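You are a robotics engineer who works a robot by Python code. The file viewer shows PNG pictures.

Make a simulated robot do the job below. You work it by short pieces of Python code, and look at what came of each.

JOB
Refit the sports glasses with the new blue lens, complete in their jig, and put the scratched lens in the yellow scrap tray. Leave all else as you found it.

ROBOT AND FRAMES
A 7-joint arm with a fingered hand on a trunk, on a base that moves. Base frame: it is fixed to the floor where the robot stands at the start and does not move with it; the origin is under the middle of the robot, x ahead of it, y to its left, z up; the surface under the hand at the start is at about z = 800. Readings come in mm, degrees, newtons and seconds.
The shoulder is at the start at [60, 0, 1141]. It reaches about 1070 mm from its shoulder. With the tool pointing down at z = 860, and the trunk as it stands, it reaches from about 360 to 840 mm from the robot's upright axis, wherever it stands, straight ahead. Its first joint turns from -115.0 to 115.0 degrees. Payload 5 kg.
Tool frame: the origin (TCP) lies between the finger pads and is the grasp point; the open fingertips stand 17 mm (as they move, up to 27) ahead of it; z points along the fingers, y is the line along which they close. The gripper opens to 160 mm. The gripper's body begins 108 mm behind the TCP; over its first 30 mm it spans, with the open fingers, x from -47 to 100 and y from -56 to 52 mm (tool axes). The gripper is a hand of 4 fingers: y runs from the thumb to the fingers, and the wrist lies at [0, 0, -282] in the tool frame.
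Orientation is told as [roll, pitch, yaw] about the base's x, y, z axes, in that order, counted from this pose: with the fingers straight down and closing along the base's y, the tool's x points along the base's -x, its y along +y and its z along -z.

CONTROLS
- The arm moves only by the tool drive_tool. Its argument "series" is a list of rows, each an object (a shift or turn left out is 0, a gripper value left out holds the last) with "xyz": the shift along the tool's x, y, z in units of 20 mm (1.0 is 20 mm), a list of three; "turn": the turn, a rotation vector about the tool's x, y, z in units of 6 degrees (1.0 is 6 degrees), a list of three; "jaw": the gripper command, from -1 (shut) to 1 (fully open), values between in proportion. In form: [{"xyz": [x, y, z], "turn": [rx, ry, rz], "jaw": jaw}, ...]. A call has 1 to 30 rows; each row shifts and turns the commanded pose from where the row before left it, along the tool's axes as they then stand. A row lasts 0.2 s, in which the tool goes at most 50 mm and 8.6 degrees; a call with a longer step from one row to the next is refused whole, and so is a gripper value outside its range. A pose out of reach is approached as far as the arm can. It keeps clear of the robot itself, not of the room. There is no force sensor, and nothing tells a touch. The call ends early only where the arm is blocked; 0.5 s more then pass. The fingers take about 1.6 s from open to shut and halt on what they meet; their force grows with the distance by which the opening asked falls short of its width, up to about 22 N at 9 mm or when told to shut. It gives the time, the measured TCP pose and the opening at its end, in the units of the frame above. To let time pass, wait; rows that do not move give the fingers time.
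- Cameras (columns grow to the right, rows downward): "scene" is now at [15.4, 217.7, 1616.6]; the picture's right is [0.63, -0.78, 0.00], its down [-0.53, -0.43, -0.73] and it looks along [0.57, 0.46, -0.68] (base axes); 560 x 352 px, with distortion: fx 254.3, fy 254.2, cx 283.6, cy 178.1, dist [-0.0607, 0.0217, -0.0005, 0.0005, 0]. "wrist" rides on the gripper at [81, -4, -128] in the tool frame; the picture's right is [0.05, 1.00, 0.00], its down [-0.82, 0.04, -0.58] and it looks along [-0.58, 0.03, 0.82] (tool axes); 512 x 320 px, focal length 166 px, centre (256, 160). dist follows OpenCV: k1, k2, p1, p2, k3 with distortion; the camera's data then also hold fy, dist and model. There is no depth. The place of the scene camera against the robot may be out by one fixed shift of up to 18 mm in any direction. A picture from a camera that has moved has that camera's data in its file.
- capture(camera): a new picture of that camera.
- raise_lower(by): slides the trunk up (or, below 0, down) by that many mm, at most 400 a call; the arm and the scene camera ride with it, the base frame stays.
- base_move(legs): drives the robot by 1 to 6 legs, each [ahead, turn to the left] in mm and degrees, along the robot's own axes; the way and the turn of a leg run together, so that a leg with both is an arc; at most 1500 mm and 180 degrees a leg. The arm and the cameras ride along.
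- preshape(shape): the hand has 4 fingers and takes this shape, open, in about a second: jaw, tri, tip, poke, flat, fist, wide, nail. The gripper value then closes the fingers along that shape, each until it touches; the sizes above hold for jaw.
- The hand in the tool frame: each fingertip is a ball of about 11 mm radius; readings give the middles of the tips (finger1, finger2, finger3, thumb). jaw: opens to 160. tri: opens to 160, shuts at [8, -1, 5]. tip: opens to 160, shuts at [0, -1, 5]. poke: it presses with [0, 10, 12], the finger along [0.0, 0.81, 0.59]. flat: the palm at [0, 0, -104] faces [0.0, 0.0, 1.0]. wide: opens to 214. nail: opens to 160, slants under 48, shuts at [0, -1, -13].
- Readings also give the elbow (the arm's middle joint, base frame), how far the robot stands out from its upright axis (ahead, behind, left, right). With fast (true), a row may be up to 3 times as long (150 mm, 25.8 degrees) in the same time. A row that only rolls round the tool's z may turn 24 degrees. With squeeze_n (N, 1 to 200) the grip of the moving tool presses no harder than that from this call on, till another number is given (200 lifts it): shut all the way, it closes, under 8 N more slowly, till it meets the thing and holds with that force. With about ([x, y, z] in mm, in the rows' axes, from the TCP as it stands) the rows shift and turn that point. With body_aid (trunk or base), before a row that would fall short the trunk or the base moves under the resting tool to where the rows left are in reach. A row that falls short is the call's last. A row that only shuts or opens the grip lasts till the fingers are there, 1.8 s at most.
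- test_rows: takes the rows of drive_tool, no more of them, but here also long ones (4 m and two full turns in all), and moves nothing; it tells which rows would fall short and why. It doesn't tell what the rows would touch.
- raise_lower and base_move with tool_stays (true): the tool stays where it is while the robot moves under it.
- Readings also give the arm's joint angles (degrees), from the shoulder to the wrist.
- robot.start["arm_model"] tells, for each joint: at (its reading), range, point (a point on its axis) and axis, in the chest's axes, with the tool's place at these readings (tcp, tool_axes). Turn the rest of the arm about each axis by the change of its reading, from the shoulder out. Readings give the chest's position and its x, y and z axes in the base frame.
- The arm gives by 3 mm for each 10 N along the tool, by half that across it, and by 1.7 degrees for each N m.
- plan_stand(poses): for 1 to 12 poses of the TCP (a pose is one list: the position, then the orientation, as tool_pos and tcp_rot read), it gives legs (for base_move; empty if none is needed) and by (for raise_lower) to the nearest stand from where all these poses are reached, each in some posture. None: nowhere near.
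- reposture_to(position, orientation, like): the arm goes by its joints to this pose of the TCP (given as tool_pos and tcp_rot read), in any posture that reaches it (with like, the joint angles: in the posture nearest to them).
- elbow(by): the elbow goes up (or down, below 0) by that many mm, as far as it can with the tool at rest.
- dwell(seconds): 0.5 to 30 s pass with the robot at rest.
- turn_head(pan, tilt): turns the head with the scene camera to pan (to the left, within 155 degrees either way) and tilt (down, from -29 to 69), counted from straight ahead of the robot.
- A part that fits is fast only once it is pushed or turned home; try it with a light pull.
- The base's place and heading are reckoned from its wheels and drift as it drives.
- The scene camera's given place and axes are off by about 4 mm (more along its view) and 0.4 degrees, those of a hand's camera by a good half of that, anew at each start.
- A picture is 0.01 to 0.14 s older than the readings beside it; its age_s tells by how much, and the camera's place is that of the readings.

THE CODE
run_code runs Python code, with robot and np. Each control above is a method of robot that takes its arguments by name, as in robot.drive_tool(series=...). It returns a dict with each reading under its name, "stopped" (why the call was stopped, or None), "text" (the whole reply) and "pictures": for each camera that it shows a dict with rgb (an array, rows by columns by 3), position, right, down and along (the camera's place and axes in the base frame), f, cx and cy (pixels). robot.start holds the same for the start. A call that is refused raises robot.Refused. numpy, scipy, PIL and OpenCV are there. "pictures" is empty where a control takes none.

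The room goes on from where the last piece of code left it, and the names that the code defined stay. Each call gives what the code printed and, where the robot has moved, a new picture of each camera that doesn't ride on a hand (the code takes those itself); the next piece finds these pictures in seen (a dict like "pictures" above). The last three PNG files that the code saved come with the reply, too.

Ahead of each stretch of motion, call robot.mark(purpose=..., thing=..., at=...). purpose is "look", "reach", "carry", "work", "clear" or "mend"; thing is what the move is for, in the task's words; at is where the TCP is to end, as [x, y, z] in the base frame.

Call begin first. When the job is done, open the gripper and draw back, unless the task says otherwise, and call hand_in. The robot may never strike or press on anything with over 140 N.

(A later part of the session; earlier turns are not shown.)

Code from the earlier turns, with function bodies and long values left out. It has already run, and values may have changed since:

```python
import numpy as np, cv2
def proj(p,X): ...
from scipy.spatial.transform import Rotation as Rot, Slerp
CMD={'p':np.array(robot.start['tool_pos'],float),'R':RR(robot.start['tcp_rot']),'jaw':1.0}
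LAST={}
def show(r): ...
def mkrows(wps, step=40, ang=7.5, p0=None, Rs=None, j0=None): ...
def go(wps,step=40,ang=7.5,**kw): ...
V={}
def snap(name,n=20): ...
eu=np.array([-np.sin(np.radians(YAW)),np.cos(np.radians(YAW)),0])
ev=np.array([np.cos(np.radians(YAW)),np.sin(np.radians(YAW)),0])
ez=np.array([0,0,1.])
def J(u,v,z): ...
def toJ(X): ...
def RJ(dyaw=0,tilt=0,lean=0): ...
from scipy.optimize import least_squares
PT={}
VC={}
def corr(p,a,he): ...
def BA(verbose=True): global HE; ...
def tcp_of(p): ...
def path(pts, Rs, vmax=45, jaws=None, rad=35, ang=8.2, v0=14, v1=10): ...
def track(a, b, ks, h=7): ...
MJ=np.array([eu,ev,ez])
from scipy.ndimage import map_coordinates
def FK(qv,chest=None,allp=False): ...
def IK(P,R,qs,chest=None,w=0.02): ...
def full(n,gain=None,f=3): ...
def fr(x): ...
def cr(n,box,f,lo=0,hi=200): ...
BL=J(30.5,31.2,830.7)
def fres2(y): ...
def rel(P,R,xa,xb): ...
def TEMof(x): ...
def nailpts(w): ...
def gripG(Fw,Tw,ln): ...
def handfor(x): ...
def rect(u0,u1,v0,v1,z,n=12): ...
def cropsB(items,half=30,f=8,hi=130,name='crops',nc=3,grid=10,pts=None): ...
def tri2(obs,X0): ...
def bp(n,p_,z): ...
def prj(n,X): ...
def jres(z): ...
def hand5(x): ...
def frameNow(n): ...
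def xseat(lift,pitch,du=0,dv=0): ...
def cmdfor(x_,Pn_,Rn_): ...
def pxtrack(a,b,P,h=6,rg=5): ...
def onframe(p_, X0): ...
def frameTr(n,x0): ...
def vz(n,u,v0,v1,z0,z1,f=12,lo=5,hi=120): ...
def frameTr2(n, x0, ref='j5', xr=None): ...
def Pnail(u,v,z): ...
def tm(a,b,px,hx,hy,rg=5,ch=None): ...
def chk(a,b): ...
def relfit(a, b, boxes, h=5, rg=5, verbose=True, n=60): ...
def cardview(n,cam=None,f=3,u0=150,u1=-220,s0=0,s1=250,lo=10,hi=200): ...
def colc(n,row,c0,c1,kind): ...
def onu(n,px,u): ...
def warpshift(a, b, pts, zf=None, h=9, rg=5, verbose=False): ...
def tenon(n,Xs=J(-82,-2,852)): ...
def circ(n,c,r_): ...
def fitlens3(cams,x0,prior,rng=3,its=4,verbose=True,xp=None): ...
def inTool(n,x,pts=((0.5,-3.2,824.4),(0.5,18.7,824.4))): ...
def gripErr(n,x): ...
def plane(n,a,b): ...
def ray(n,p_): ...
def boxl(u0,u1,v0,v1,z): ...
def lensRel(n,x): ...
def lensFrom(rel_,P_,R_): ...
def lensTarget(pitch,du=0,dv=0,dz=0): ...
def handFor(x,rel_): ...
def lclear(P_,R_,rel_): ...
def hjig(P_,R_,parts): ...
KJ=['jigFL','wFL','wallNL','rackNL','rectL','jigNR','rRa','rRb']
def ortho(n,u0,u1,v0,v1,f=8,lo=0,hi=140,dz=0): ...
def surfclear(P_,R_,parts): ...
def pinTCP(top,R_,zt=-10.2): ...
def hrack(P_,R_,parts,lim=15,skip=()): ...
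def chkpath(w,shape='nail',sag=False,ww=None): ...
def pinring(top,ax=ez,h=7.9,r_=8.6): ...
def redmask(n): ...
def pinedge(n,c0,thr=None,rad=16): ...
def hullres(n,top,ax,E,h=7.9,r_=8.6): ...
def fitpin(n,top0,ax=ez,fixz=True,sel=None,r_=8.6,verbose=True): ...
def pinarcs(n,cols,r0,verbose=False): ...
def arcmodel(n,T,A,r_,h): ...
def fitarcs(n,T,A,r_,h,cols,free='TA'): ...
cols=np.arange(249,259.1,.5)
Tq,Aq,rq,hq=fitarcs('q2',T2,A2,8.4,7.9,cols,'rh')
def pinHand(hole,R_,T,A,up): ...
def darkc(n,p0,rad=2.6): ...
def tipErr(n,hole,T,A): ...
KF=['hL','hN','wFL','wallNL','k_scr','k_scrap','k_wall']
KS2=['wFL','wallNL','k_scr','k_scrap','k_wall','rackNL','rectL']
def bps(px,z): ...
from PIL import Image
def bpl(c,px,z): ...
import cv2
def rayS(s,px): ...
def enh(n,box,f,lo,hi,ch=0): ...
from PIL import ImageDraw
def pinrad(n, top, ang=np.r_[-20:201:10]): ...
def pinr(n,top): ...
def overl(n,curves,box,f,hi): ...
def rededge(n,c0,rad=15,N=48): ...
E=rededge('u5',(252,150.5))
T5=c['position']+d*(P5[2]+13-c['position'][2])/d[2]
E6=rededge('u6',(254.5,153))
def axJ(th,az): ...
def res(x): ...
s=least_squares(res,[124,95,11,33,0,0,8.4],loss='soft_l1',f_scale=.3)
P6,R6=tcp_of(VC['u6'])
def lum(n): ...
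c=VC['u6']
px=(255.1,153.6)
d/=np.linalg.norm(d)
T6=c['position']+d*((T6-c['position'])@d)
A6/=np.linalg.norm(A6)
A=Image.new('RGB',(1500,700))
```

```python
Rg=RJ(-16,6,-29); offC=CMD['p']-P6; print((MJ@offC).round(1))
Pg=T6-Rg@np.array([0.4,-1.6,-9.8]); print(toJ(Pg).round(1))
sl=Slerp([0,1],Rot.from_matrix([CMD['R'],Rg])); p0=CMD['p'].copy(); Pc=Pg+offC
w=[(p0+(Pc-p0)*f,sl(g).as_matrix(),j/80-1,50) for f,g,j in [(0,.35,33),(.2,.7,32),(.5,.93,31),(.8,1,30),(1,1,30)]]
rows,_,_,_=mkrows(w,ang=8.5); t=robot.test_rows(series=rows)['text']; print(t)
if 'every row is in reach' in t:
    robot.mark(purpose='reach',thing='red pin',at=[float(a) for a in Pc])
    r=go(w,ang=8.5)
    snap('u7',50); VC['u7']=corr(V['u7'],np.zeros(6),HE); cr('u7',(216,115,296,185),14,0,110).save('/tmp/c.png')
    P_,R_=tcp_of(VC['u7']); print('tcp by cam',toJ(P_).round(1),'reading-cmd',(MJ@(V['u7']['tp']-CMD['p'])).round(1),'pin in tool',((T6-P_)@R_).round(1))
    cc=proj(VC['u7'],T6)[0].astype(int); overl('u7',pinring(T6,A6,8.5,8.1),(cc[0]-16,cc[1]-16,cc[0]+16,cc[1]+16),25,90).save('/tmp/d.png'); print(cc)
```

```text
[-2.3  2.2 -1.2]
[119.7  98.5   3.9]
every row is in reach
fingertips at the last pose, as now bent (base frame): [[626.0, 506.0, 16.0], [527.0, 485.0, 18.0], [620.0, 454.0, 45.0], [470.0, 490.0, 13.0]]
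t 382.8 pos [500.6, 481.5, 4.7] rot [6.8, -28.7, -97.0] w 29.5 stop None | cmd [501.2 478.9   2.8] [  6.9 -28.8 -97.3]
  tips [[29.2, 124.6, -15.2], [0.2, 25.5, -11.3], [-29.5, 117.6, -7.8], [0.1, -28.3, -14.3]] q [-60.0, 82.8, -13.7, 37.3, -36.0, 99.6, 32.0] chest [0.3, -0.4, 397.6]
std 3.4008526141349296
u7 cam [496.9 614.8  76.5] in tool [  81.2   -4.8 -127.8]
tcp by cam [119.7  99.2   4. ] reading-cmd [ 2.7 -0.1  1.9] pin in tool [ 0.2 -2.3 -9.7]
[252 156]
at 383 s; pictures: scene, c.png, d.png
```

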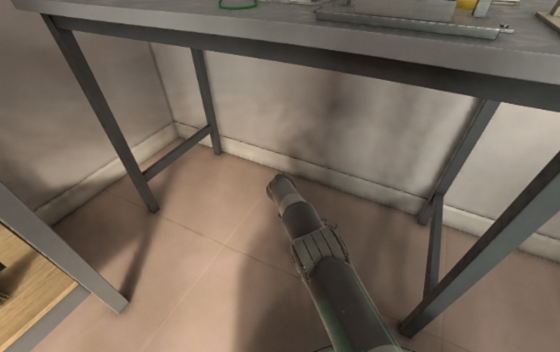

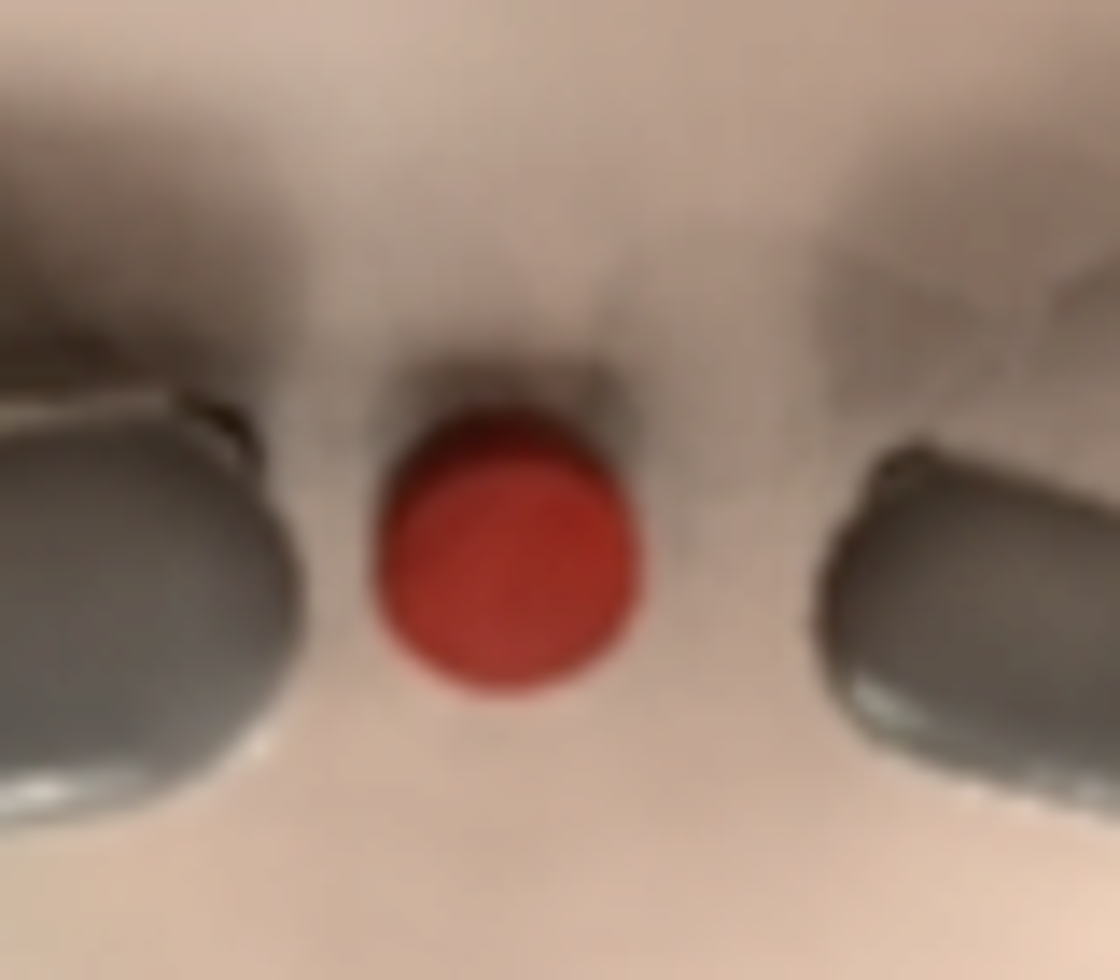

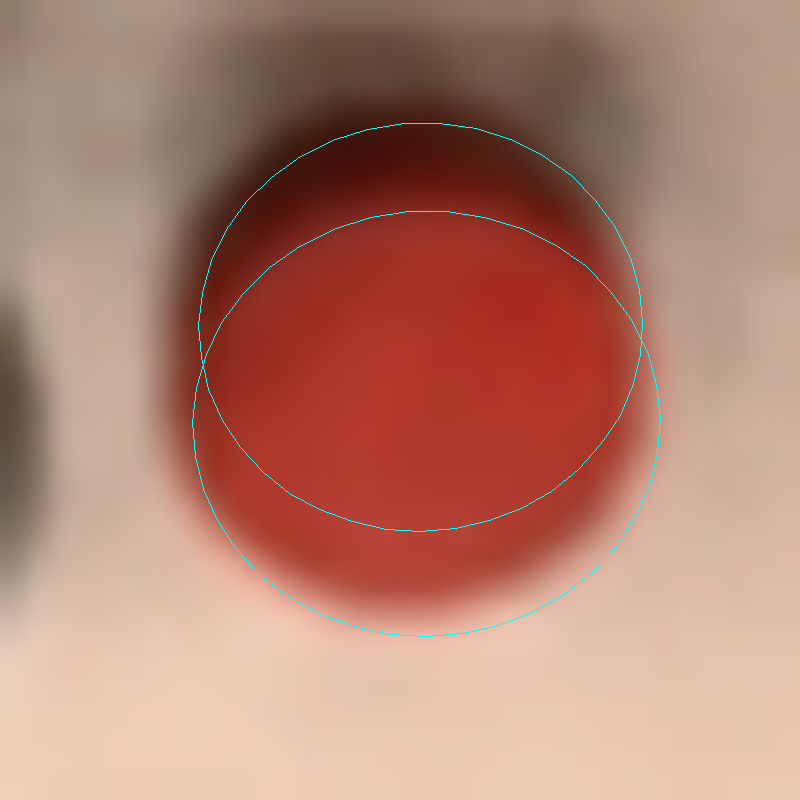

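```python
dp=Rg@np.array([0.5,-1.6,0.5]); 
rows=[{'xyz':[0.5/20,-1.6/20,0.5/20],'jaw':26/80-1},{'xyz':[0,0,0]},{'jaw':-1}]
r=robot.drive_tool(series=rows,squeeze_n=5); CMD['p']=CMD['p']+dp; CMD['jaw']=-1; show(r)
snap('u8',40); VC['u8']=corr(V['u8'],np.zeros(6),HE); cr('u8',(216,115,296,185),14,0,110).save('/tmp/c.png')
```

```text
t 384.8 pos [499.8, 482.1, 2.8] rot [7.1, -28.6, -97.1] w 10.4 stop None | cmd [499.7 479.2   1.9] [  6.9 -28.8 -97.3]
  tips [[29.6, 115.5, -7.2], [0.0, 12.9, -11.9], [-30.5, 112.9, -4.9], [0.2, -20.8, -14.1]] q [-60.2, 82.7, -13.7, 37.7, -35.9, 99.0, 32.6] chest [0.3, -0.4, 397.6]
std 3.1991571097957565
u8 cam [498.2 615.3  75.4] in tool [  81.1   -2.2 -128.2]
at 385 s; pictures: scene, c.png
```

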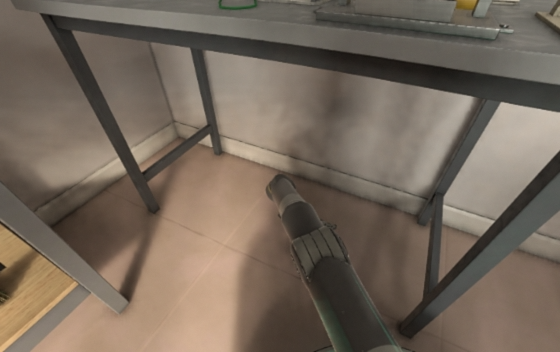

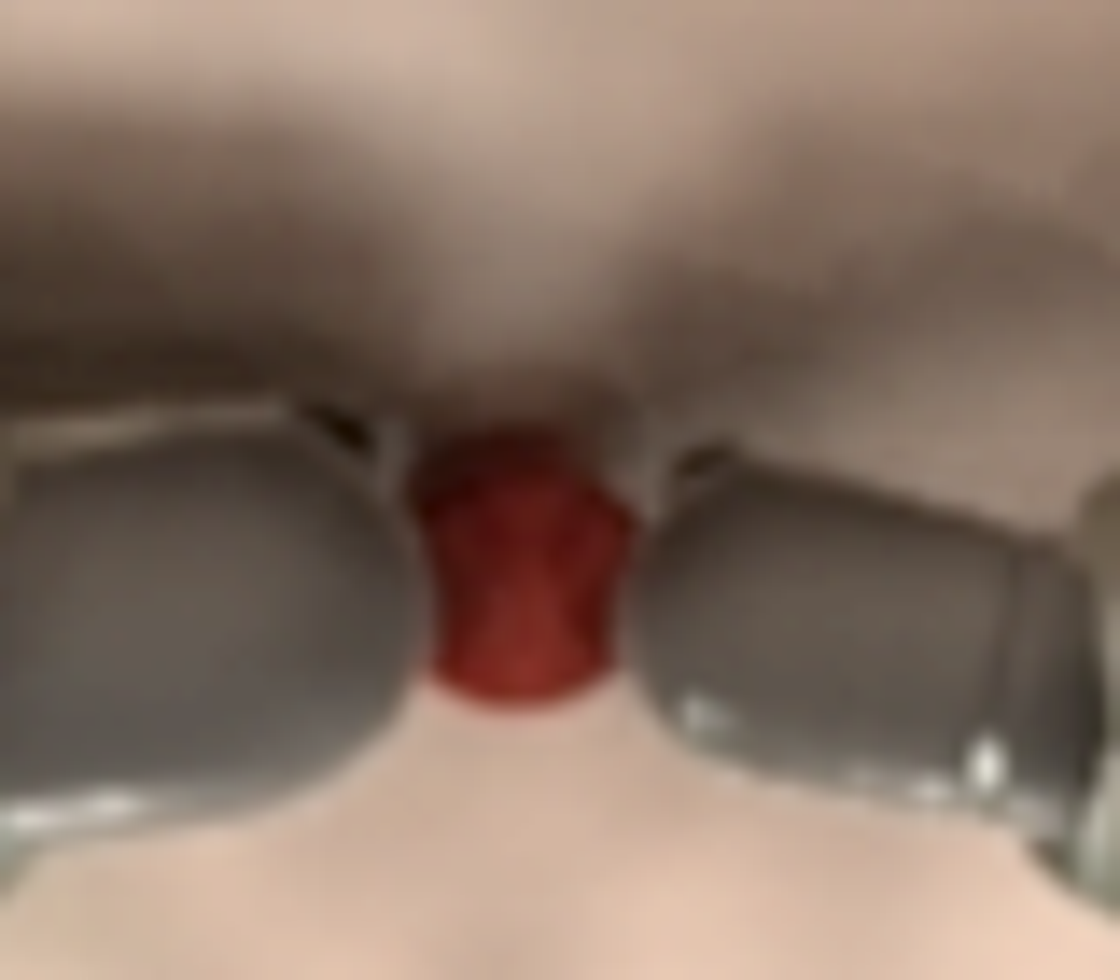

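```python
robot.mark(purpose='carry',thing='red pin',at=[float(a) for a in CMD['p']+26*ez])
r=go([(CMD['p']+4*ez,Rg,None),(CMD['p']+10*ez,Rg,None),(CMD['p']+18*ez,Rg,None),(CMD['p']+26*ez,Rg,None)],squeeze_n=8)
snap('u9',40); VC['u9']=corr(V['u9'],np.zeros(6),HE); cr('u9',(216,115,296,185),14,0,110).save('/tmp/c.png')
```

```text
t 386.1 pos [498.6, 480.5, 28.0] rot [6.9, -28.6, -97.2] w 9.0 stop None | cmd [499.7 479.2  27.9] [  6.9 -28.8 -97.3]
  tips [[30.0, 105.8, -1.5], [0.6, 13.7, -12.3], [-30.5, 112.9, -4.9], [-0.4, -20.0, -14.4]] q [-60.5, 79.3, -13.9, 41.0, -36.0, 99.3, 31.8] chest [0.3, -0.4, 397.5]
std 2.6441320654460014
u9 cam [496.8 614.1 100. ] in tool [  81.7   -3.2 -127.9]
at 386 s; pictures: scene, c.png
```

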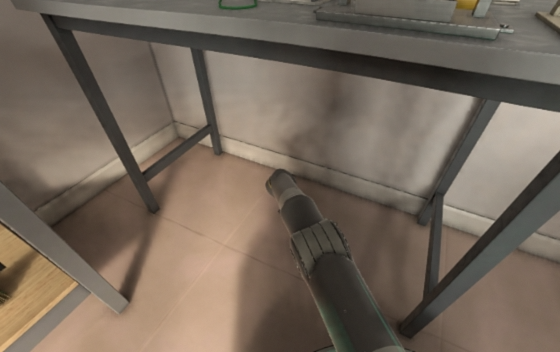

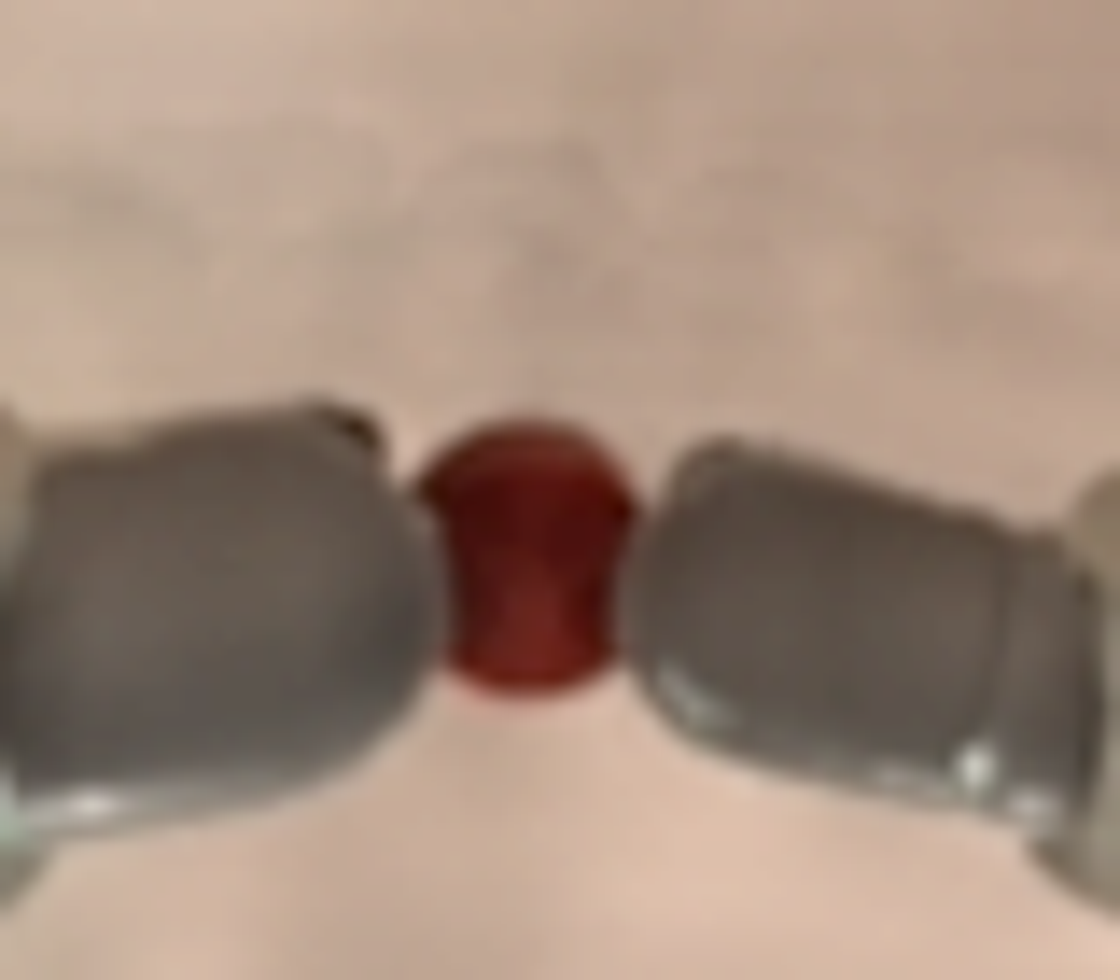

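```python
w=path([J(125,70,70),J(140,-60,115),J(155,-275,155)],[(.7,RJ(0,0,0))],vmax=45,rad=80,v0=10)
rows,_,_,_=mkrows(w,ang=8.5); t=robot.test_rows(series=rows)['text']; print(len(rows),t)
qq=np.array(LAST['joint angles']); cl=[]
for x in w:
    qq,e=IK(x[0],x[1],qq); el=toJ(FK(qq,None,True)[2][3]); cl.append(round(min(np.hypot(el[1]+65,el[2]-735),np.hypot(el[1]+96,el[2]-770))))
print(cl)
if 'every row is in reach' in t and min(cl)>150:
    robot.mark(purpose='carry',thing='red pin',at=[float(a) for a in J(155,-275,155)])
    r=go(w,ang=8.5); print(r['elbow'],toJ(np.array(r['elbow'])).round(0),r['stands out'])
    snap('u10',30); VC['u10']=corr(V['u10'],np.zeros(6),HE); cr('u10',(216,115,296,185),14,0,140).save('/tmp/c.png')
```

```text
12 every row is in reach
fingertips at the last pose, as now bent (base frame): [[221.0, 491.0, 157.0], [138.0, 442.0, 167.0], [241.0, 434.0, 161.0], [105.0, 435.0, 169.0]]
[304, 278, 244, 214, 202, 195, 198, 207, 226, 245, 256, 262]
t 389.0 pos [125.2, 440.5, 155.9] rot [0.3, 0.1, -78.0] w 8.1 stop None | cmd [125.9 437.5 155. ] [  0.   0. -78.]
  tips [[30.0, 105.8, -1.5], [-0.3, 13.0, -10.9], [-29.7, 111.7, -5.0], [-0.4, -20.0, -14.4]] q [-78.1, 23.0, 4.1, 122.2, -13.5, 40.2, 62.0] chest [0.3, -0.4, 397.5]
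[98.3, 182.3, 738.2] [ -89. -355.  738.] [302.0, 302.0, 546.0, 345.0]
std 3.3971843670246042
u10 cam [103.9 518.4 283.9] in tool [  80.8   -4.  -127.9]
at 389 s; pictures: scene, c.png
```

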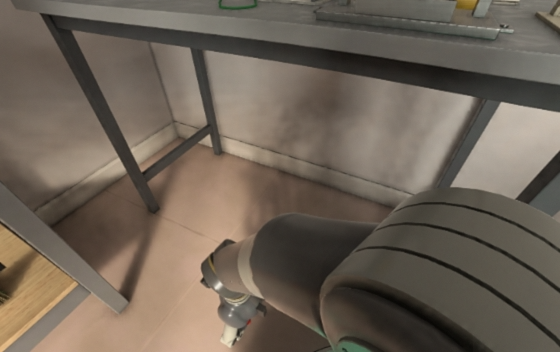

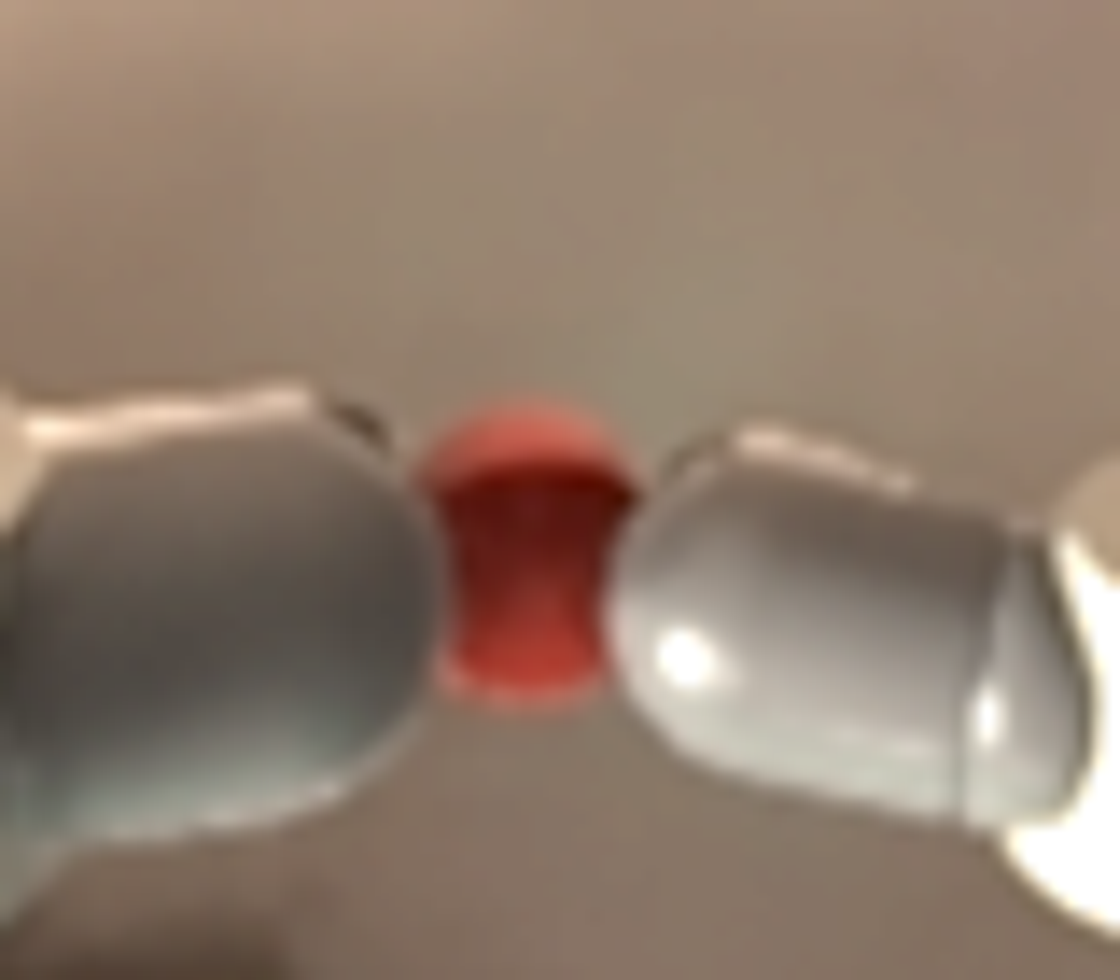

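```python
robot.mark(purpose='carry',thing='red pin',at=[float(a) for a in J(155,-275,900)])
r=robot.raise_lower(by=400); CMD['p']=CMD['p']+400*ez; show(r)
if r['stopped'] is None:
    r=robot.raise_lower(by=345); CMD['p']=CMD['p']+345*ez; show(r)
print(r['trunk travel left (down, up)'],r['robot x, y, heading'])
snap('u11',30); VC['u11']=corr(V['u11'],np.zeros(6),HE); cr('u11',(216,115,296,185),14,0,200).save('/tmp/c.png'); full('u11')
print(rq,hq,cols); print({k:toJ(PT[k]).round(1) for k in ('hL','hR','hN','wFL')})
```

```text
t 394.5 pos [124.9, 441.5, 556.3] rot [0.2, 0.1, -78.0] w 8.1 stop None | cmd [125.9 437.5 555. ] [  0.   0. -78.]
  tips [[29.5, 106.7, -1.5], [-0.3, 13.0, -10.9], [-30.2, 107.4, -2.0], [-0.4, -20.0, -14.4]] q [-77.4, 22.7, 4.8, 122.1, -13.9, 40.8, 61.9] chest [1.2, -0.2, 793.3]
t 399.1 pos [125.4, 441.6, 900.7] rot [0.2, 0.1, -77.9] w 8.2 stop None | cmd [125.9 437.5 900. ] [  0.   0. -78.]
  tips [[29.5, 106.7, -1.5], [-0.3, 13.0, -10.9], [-30.2, 107.4, -2.0], [-0.4, -20.0, -14.4]] q [-77.5, 22.7, 4.8, 122.0, -13.9, 40.9, 62.0] chest [0.1, 0.5, 1138.9]
[-750.0, 240.0] [-2.6, -1.5, 0.0]
std 4.790372892790586
u11 cam [ 103.4  520.1 1028.1] in tool [  81.6   -4.6 -127.3]
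8.082508274103477 8.623814953909788 [249.  249.5 250.  250.5 251.  251.5 252.  252.5 253.  253.5 254.  254.5 255.  255.5 256.  256.5 257.  257.5 258.  258.5 259. ]
{'hL': array([ 30.5,  31.2, 830.7]), 'hR': array([-29.5,  31.2, 830.7]), 'hN': array([  0.8, -12. , 828. ]), 'wFL': array([ 40.2,  42.5, 827. ])}
at 399 s; pictures: scene, c.png, full.png
```

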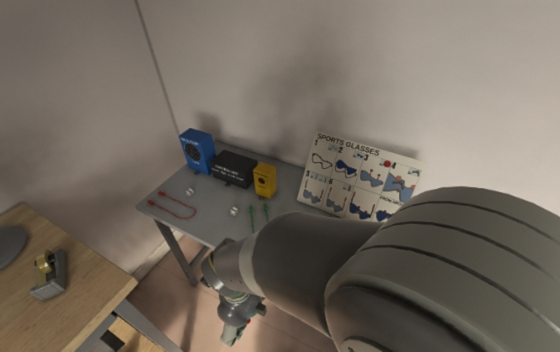

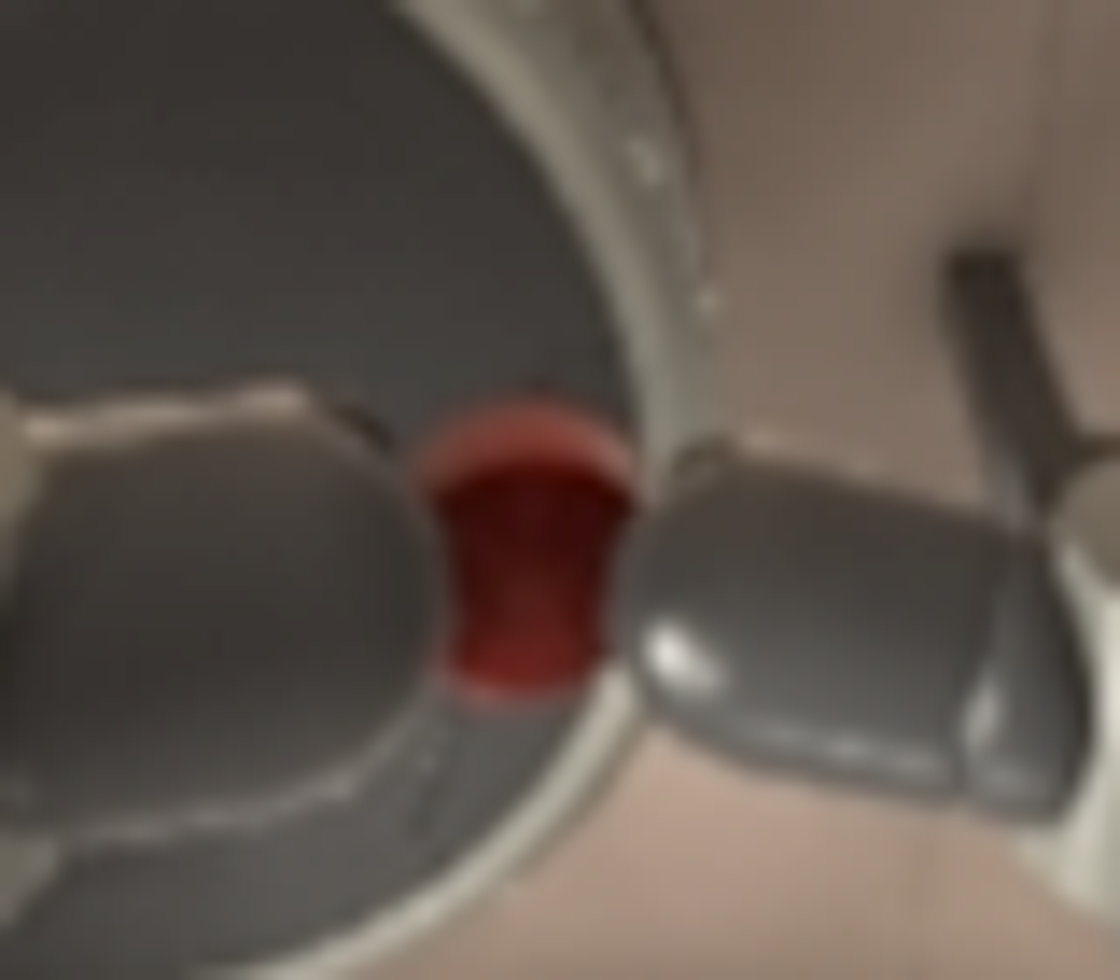

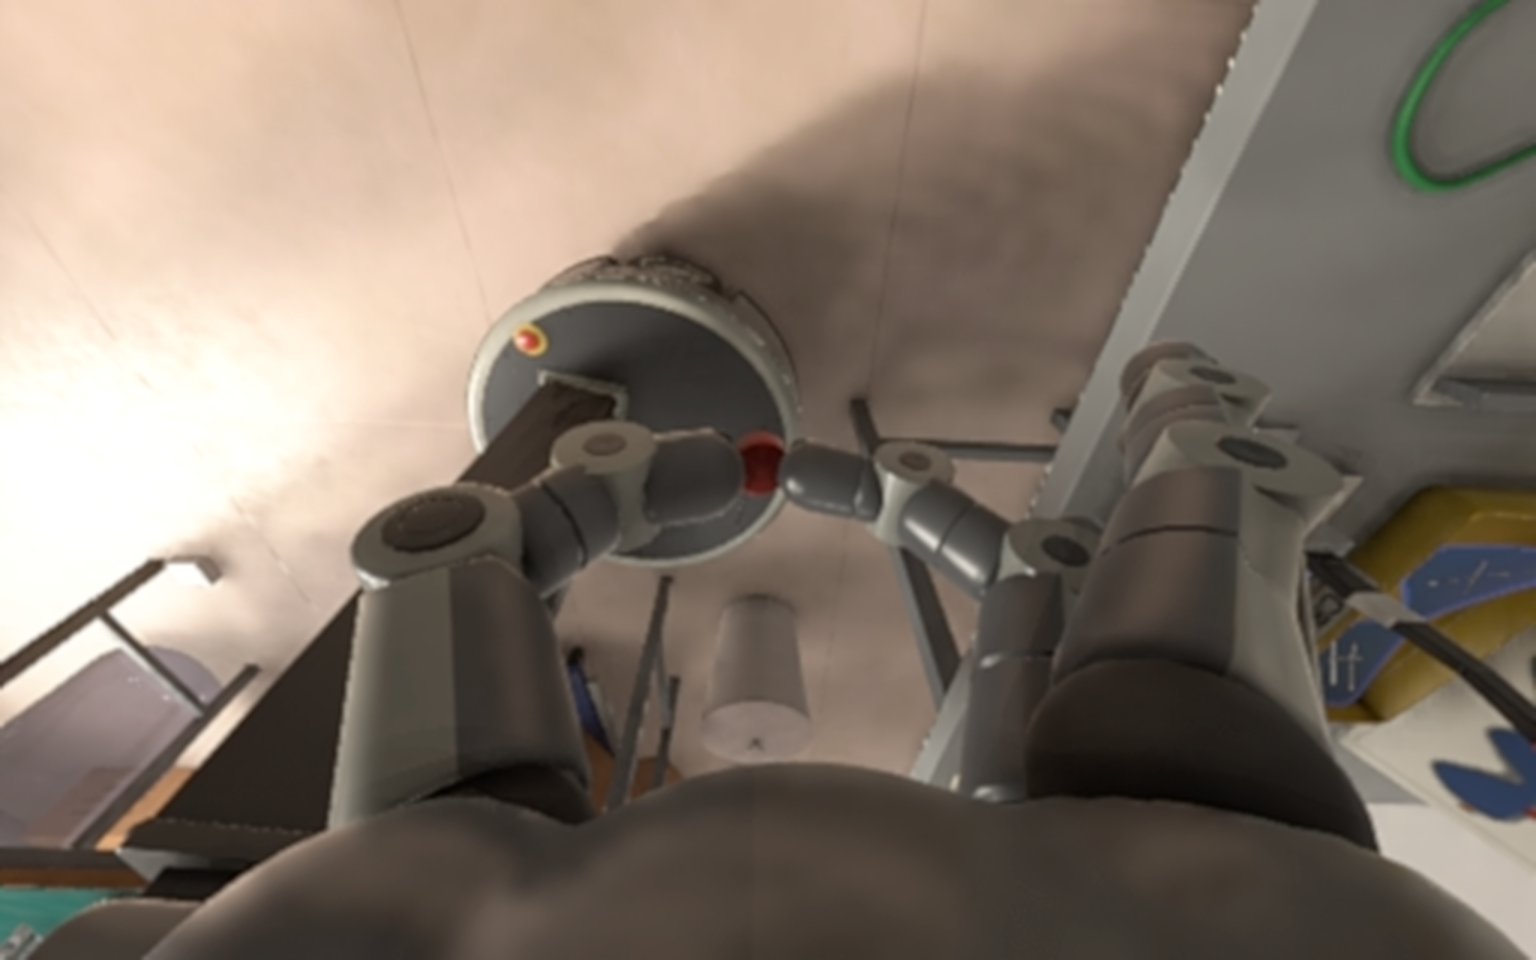

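```python
def arcs2(n,cols,r0,spec):
    im=V[n]['rgb'].astype(float); F={'L':np.log(im@[.3,.59,.11]),'R':np.log(im[...,0]),'G':np.log(im[...,1]),'C':im[...,0]-im[...,1]}; out=[[],[],[]]; s=np.arange(-2.5,2.51,.05)
    for c_ in cols:
        for k,(f,sg) in enumerate(spec):
            y=r0[k](c_)+s; m=map_coordinates(F[f],[y,np.full_like(y,c_)],order=3); g=sg*np.gradient(m); wv=np.clip(g-0.6*g.max(),0,None); out[k].append((c_,(wv*y).sum()/wv.sum()))
    return [np.array(o) for o in out]
def fitarcs2(n,T,A,spec,cols,r_=8.1,h=8.6,draw=True):
    for it in range(2):
        E=arcs2(n,cols,arcmodel(n,T,A,r_,h),spec)
        un=lambda y:(T+[y[0],y[1],0],Rot.from_rotvec(np.radians([y[2],y[3],0])).apply(A),r_,h)
        s=least_squares(lambda y:np.r_[np.concatenate([m(e[:,0])-e[:,1] for m,e in zip(arcmodel(n,*un(y)),E)]),y[2:]*.02],np.zeros(4),loss='soft_l1',f_scale=.15)
        T,A,_,_=un(s.x)
    print(n,'top',T.round(2),'axis deg (x,y)',np.degrees(np.arcsin(A[:2])).round(1),'tip',(T-14.3*A).round(2),'rms',np.sqrt((s.fun**2).mean()).round(2)); return T,A
A0=np.array([.156,.026,-.987]); T0=np.array([0.5,-1.8,-10.2]); cl=np.arange(249.5,258.1,.5)
Tq,Aq=fitarcs2('u11',T0,A0,[('R',1),('L',-1),('C',-1)],cl)
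fitarcs2('u10',T0,A0,[('C',1),('L',-1),('C',-1)],cl); fitarcs2('u9',T0,A0,[('L',-1),('L',-1),('L',1)],cl)
P_,R_=tcp_of(VC['u11']); overl('u11',pinring(P_+R_@Tq,R_@Aq,8.6,8.1),(238,139,270,171),25,160).save('/tmp/c.png')
Ri=RJ(-1,1,9)
Ph=pinHand(BL,Ri,Tq,Aq,18); print(toJ(Ph).round(1))
w=path([J(8,-175,900),J(8,28,900),Ph+12*ez,Ph],[(.6,RJ(0,0,0)),(.93,Ri)],vmax=45,rad=45)
for x in chkpath(w,'nail',True,9): print(x)
```

```text
u11 top [  1.22  -1.4  -10.2 ] axis deg (x,y) [6.  2.6] tip [-0.28 -2.04  4.  ] rms 0.41
u10 top [  1.07  -1.2  -10.2 ] axis deg (x,y) [8.  3.6] tip [-0.93 -2.1   3.93] rms 0.23
u9 top [  2.81  -1.91 -10.2 ] axis deg (x,y) [29.6 -0.8] tip [-4.25 -1.72  2.22] rms 0.17
[ 30.4  33.  847.1]
([143.0, -267.0, 900.0], 0, 'f3', 154.5)
([124.0, -254.0, 900.0], 0, 'f3', 138.7)
([90.0, -231.0, 900.0], 0, 'f3', 117.2)
([53.0, -206.0, 900.0], 0, 'f1', 90.2)
([20.0, -175.0, 900.0], 0, 'f1', 65.8)
([8.0, -133.0, 900.0], 0, 'f1', 38.0)
([8.0, -88.0, 900.0], 0, 'f1', 25.6)
([8.0, -43.0, 900.0], 0, 'f1', 32.6)
([9.0, 2.0, 899.0], -1, 'body', 30.2)
([20.0, 31.0, 879.0], -1, 'cam', 23.2)
([30.0, 33.0, 857.0], -1, 'cam', 11.2)
([30.0, 33.0, 847.0], -1, 'cam', 10.6)
at 399 s; pictures: c.png
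```

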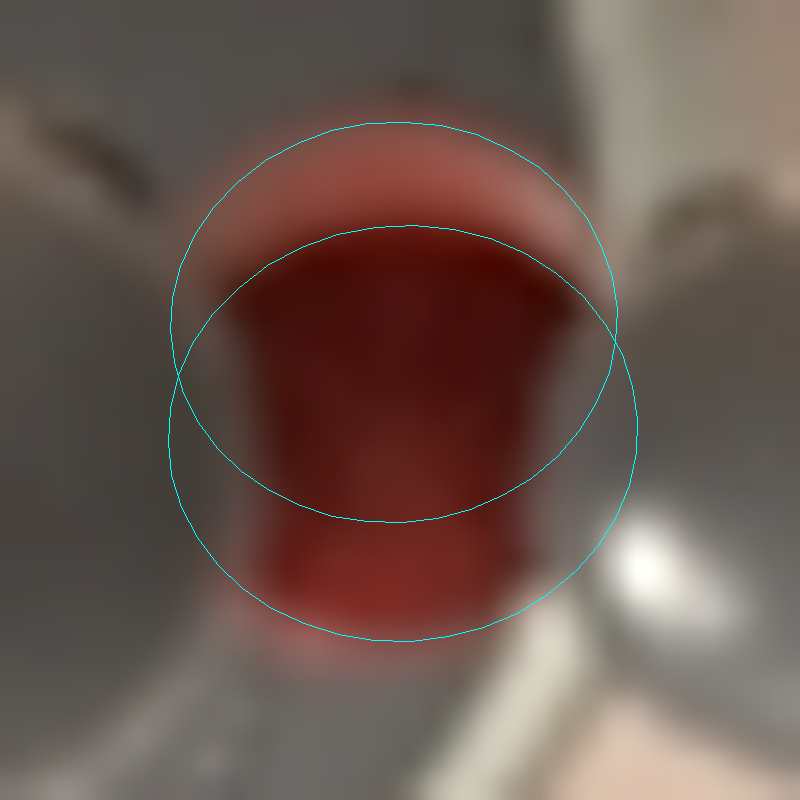

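```python
Tq=np.array([1.1,-1.3,-10.2]); Aq=np.array([np.sin(np.radians(7)),np.sin(np.radians(2.8)),0]); Aq[2]=-np.sqrt(1-Aq@Aq)
Ri=RJ(-2,1.5,7.5); Ph=pinHand(BL,Ri,Tq,Aq,18)
w=path([J(8,-175,900),J(8,30,900),Ph+14*ez+1*ev,Ph],[(.6,RJ(0,0,0)),(.9,Ri)],vmax=45,rad=45)
ck=chkpath(w,'nail',True,9); print(ck[-5:])
rows,_,_,_=mkrows(w,ang=8.5); t=robot.test_rows(series=rows)['text']; print(len(rows),t)
if 'every row is in reach' in t and min(x[3] for x in ck)>7:
    robot.mark(purpose='carry',thing='red pin',at=[float(a) for a in Ph])
    r=go(w,ang=8.5)
    snap('u12',30); VC['u12']=corr(V['u12'],np.zeros(6),HE); cr('u12',(206,105,306,195),11,0,220).save('/tmp/c.png'); full('u12')
```

```text
[([8.0, -43.0, 900.0], -1, 'f1', 32.4), ([9.0, 2.0, 899.0], -1, 'body', 31.4), ([20.0, 32.0, 880.0], -2, 'body', 23.0), ([30.0, 34.0, 858.0], -2, 'body', 11.3), ([31.0, 33.0, 847.0], -2, 'cam', 10.3)]
12 every row is in reach
fingertips at the last pose, as now bent (base frame): [[552.0, 431.0, 858.0], [465.0, 384.0, 860.0], [563.0, 373.0, 850.0], [433.0, 378.0, 862.0]]
t 402.0 pos [453.1, 384.2, 850.4] rot [1.7, 7.2, -79.7] w 8.2 stop None | cmd [453.  379.9 847.1] [  1.5   7.5 -79.8]
  tips [[30.8, 96.1, 4.2], [-0.2, 13.4, -11.5], [-30.2, 95.0, 4.4], [0.1, -20.0, -12.7]] q [-38.6, 36.5, 3.7, 107.7, -3.0, 35.7, 17.0] chest [-0.0, 0.6, 1139.0]
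std 3.694638940432141
u12 cam [434.4 445.3 987.5] in tool [  80.1   -3.7 -128.2]
at 402 s; pictures: scene, c.png, full.png
```

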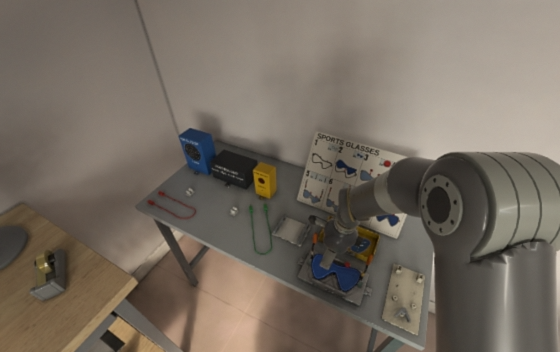

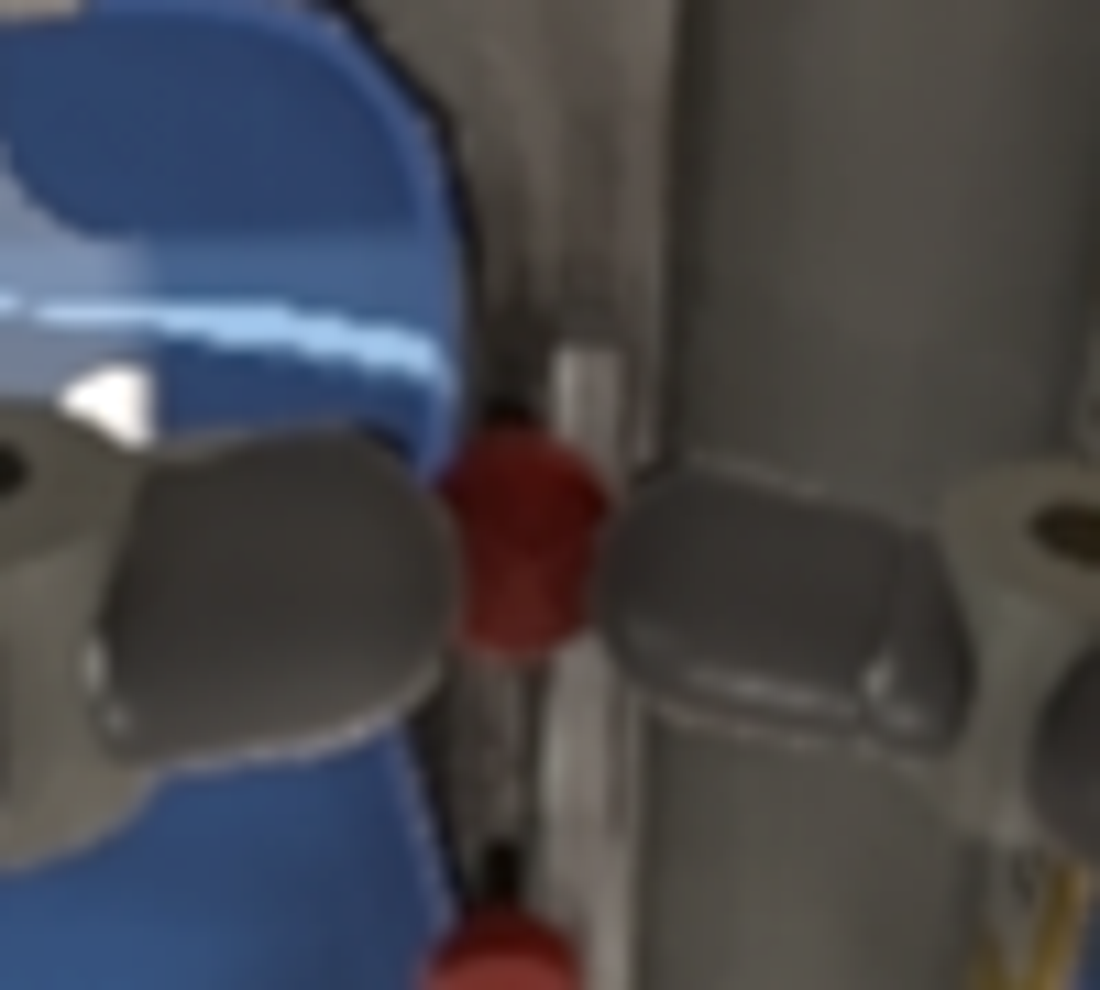

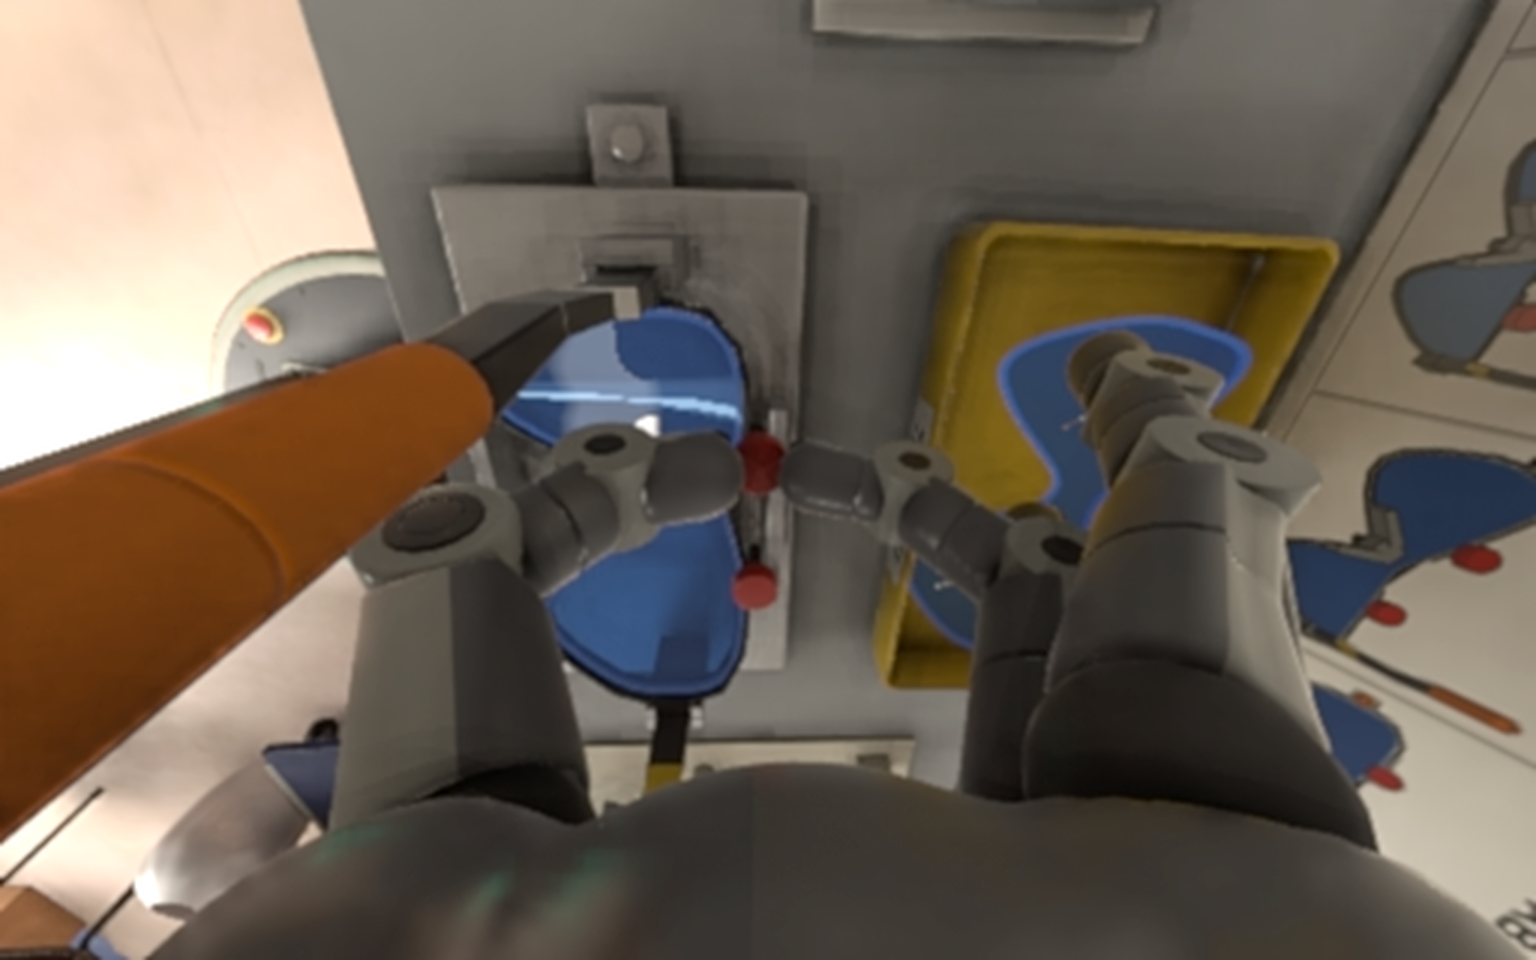

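```python
print(KJ,KF,KS2); print({k:toJ(v).round(1).tolist() for k,v in PT.items()})
im=cr('u12',(120,20,400,260),5,0,170); dd=ImageDraw.Draw(im)
for k,X in PT.items():
    if abs(toJ(X)[0])<150 and toJ(X)[1]<100:
        x,y=(proj(VC['u12'],X)[0]-[120,20]+.5)*5; dd.ellipse([x-3,y-3,x+3,y+3],outline=(0,255,255)); dd.text((x+5,y),k,fill=(255,255,0))
im.save('/tmp/c.png')
for a in ('b1','b4','b5','b7','b15','q5'):
    ks=[k for k in PT if abs(toJ(PT[k])[0])<150 and toJ(PT[k])[1]<60 and (lambda u:20<u[0]<490 and 15<u[1]<300)(proj(VC[a],PT[k])[0])]
    print(a,toJ(tcp_of(VC[a])[0]).round(1),track(a,'u12',ks))
```

```text
['jigFL', 'wFL', 'wallNL', 'rackNL', 'rectL', 'jigNR', 'rRa', 'rRb'] ['hL', 'hN', 'wFL', 'wallNL', 'k_scr', 'k_scrap', 'k_wall'] ['wFL', 'wallNL', 'k_scr', 'k_scrap', 'k_wall', 'rackNL', 'rectL']
{'apexL': [6.7, 0.3, 836.5], 'apexR': [-5.2, 0.5, 837.1], 'crossL': [42.9, -6.6, 831.2], 'dip': [-0.1, 18.6, 831.5], 'hubN': [0.4, -16.0, 837.0], 'jigFL': [105.7, 47.3, 809.8], 'jigFR': [-103.4, 46.6, 810.5], 'jigNL': [105.1, -67.0, 807.1], 'jigNR': [-103.4, -67.1, 810.5], 'pinL': [30.9, 31.5, 837.9], 'pinR': [-29.0, 31.2, 838.8], 'rectL': [-190.7, 102.0, 826.5], 'rectR': [-258.2, 101.7, 826.6], 'sLa': [56.7, -23.4, 836.0], 'sLd': [60.3, 6.5, 838.3], 'sockA': [-224.2, -34.6, 815.1], 'sockL': [-196.0, 2.1, 815.3], 'sockR': [-252.0, 1.9, 815.2], 'topR': [-81.0, -1.8, 985.2], 'wallNL': [56.2, -59.4, 832.6], 'wingLo': [22.8, -31.1, 838.7], 'wingRo': [-21.6, -31.1, 838.8], 'rackFL': [-172.6, 126.9, 803.0], 'rackNL': [-172.6, -72.3, 802.1], 'rootRi': [-3.9, -11.2, 837.4], 'rootRo': [-8.0, -4.6, 837.3], 'wingLi': [17.3, -32.5, 839.9], 'wingRi': [-16.2, -33.2, 838.1], 'rectLc': [-184.2, 112.7, 826.0], 'rectRc': [-248.8, 108.1, 828.9], 'boss': [0.8, -12.0, 827.4], 'rackNR':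 [-275.5, -72.0, 804.3], 'rRa': [-254.3, 95.2, 826.5], 'rRb': [-261.0, 95.1, 826.5], 'rLb': [-193.6, 95.1, 826.5], 'pegR': [-251.9, 48.1, 809.0], 'sRedge': [-251.7, 9.0, 815.4], 'holeR': [-29.6, 31.2, 830.7], 'x1': [-45.9, -14.2, 833.0], 'x2': [-40.2, -0.3, 831.3], 'hR': [-29.5, 31.2, 830.7], 'hingeT': [85.1, 4.4, 847.0], 'frameC': [75.4, 19.6, 846.0], 'frameR': [-76.8, 18.3, 845.0], 'wallR': [-36.3, 37.1, 831.0], 'hL': [30.5, 31.2, 830.7], 'wFL': [40.2, 42.5, 827.0], 'wFR': [-40.2, 36.6, 827.0], 'topL': [82.0, -2.0, 985.0], 'plN': [0.8, -12.0, 819.0], 'pRb': [-79.0, -14.0, 810.0], 'k_tray': [-95.0, 93.6, 827.0], 'k_card': [-170.8, 240.8, 800.0], 'k_rackNL': [-167.6, -70.1, 802.5], 'k_pin': [-187.2, 2.6, 821.0], 'k_wall': [41.7, 37.3, 827.0], 'k_lobeP': [47.8, -50.7, 828.0], 'k_postF': [-79.6, 8.2, 810.0], 'k_scrap': [17.5, 92.9, 815.0], 'k_pilR': [-28.3, 31.3, 821.0], 'k_scr': [-42.9, 133.4, 815.0], 'hN': [0.8, -12.0, 828.0]}
b1 [ 32.2  32.1 848.5] {'apexL': (np.float64(224.88), np.float64(169.16)), 'apexR': (np.float64(224.97), np.float64(178.62)), 'jigFL': (np.float64(268.3), np.float64(63.1)), 'jigFR': (np.float64(260.53), np.float64(222.39)), 'jigNL': (np.float64(143.65), np.float64(61.84)), 'sLd': (np.float64(226.59), np.float64(120.4)), 'hingeT': (np.float64(216.9), np.float64(91.24)), 'frameC': (np.float64(237.63), np.float64(104.05)), 'frameR': (np.float64(240.88), np.float64(230.14)), 'k_lobeP': (np.float64(169.82), np.float64(129.74))}
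b4 [ 32.1  32.8 864.3] {'jigFL': (np.float64(268.3), np.float64(63.36)), 'jigFR': (np.float64(260.91), np.float64(222.46)), 'jigNL': (np.float64(143.75), np.float64(61.7)), 'wFL': (np.float64(261.42), np.float64(136.73)), 'k_wall': (np.float64(256.31), np.float64(135.07))}
b5 [ 32.2  32.7 843.4] {'apexL': (np.float64(222.96), np.float64(168.77)), 'apexR': (np.float64(223.6), np.float64(178.44)), 'dip': (np.float64(241.11), np.float64(171.9)), 'hubN': (np.float64(206.78), np.float64(173.54)), 'jigFL': (np.float64(268.28), np.float64(63.31)), 'jigFR': (np.float64(260.68), np.float64(222.6)), 'jigNL': (np.float64(143.62), np.float64(61.62)), 'wingLo': (np.float64(188.38), np.float64(154.54)), 'wingRo': (np.float64(194.47), np.float64(190.74)), 'rootRi': (np.float64(211.85), np.float64(177.37)), 'rootRo': (np.float64(218.91), np.float64(180.59)), 'wingLi': (np.float64(187.01), np.float64(160.05)), 'wingRi': (np.float64(192.02), np.float64(186.71)), 'boss': (np.float64(213.34), np.float64(169.08)), 'frameC': (np.float64(240.55), np.float64(100.92)), 'wFL': (np.float64(262.12), np.float64(136.27)), 'plN': (np.float64(214.74), np.float64(164.4)), 'pRb': (np.float64(219.94), np.float64(211.16)), 'k_wall': (np.float64(257.12), np.float64(134.64)), 'hN': (np.float64(213.24), np.float64(169.39))}
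b7 [ 31.4  33.2 836.6] {'dip': (np.float64(241.93), np.float64(172.92)), 'jigFL': (np.float64(268.35), np.float64(63.13)), 'jigFR': (np.float64(260.61), np.float64(222.42)), 'jigNL': (np.float64(143.68), np.float64(61.93)), 'jigNR': (np.float64(184.67), np.float64(223.86)), 'boss': (np.float64(211.31), np.float64(171.18)), 'frameC': (np.float64(236.56), np.float64(101.85)), 'frameR': (np.float64(241.09), np.float64(230.13)), 'plN': (np.float64(213.28), np.float64(167.14)), 'pRb': (np.float64(218.92), np.float64(210.88)), 'hN': (np.float64(211.17), np.float64(171.45))}
b15 [ 30.4  32.1 834.6] {'apexL': (np.float64(221.45), np.float64(170.77)), 'jigFL': (np.float64(268.37), np.float64(63.26)), 'jigFR': (np.float64(260.59), np.float64(222.42)), 'jigNL': (np.float64(143.62), np.float64(61.79)), 'jigNR': (np.float64(184.55), np.float64(223.63)), 'rootRo': (np.float64(216.99), np.float64(182.27)), 'boss': (np.float64(211.64), np.float64(170.75)), 'hingeT': (np.float64(218.19), np.float64(92.17)), 'frameC': (np.float64(236.82), np.float64(104.8)), 'frameR': (np.float64(240.68), np.float64(230.29)), 'wFL': (np.float64(261.81), np.float64(136.8)), 'plN': (np.float64(213.71), np.float64(166.33)), 'pRb': (np.float64(219.45), np.float64(211.17)), 'k_wall': (np.float64(256.78), np.float64(135.57)), 'k_pilR': (np.float64(250.79), np.float64(184.6)), 'hN': (np.float64(211.48), np.float64(170.97))}
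q5 [-30.8  32.  847.5] {'jigFR': (np.float64(260.49), np.float64(222.54)), 'frameR': (np.float64(241.01), np.float64(230.23)), 'k_wall': (np.float64(256.46), np.float64(134.58)), 'k_postF': (np.float64(236.93), np.float64(208.87)), 'k_pilR': (np.float64(251.1), np.float64(184.53))}
at 402 s; pictures: c.png
```

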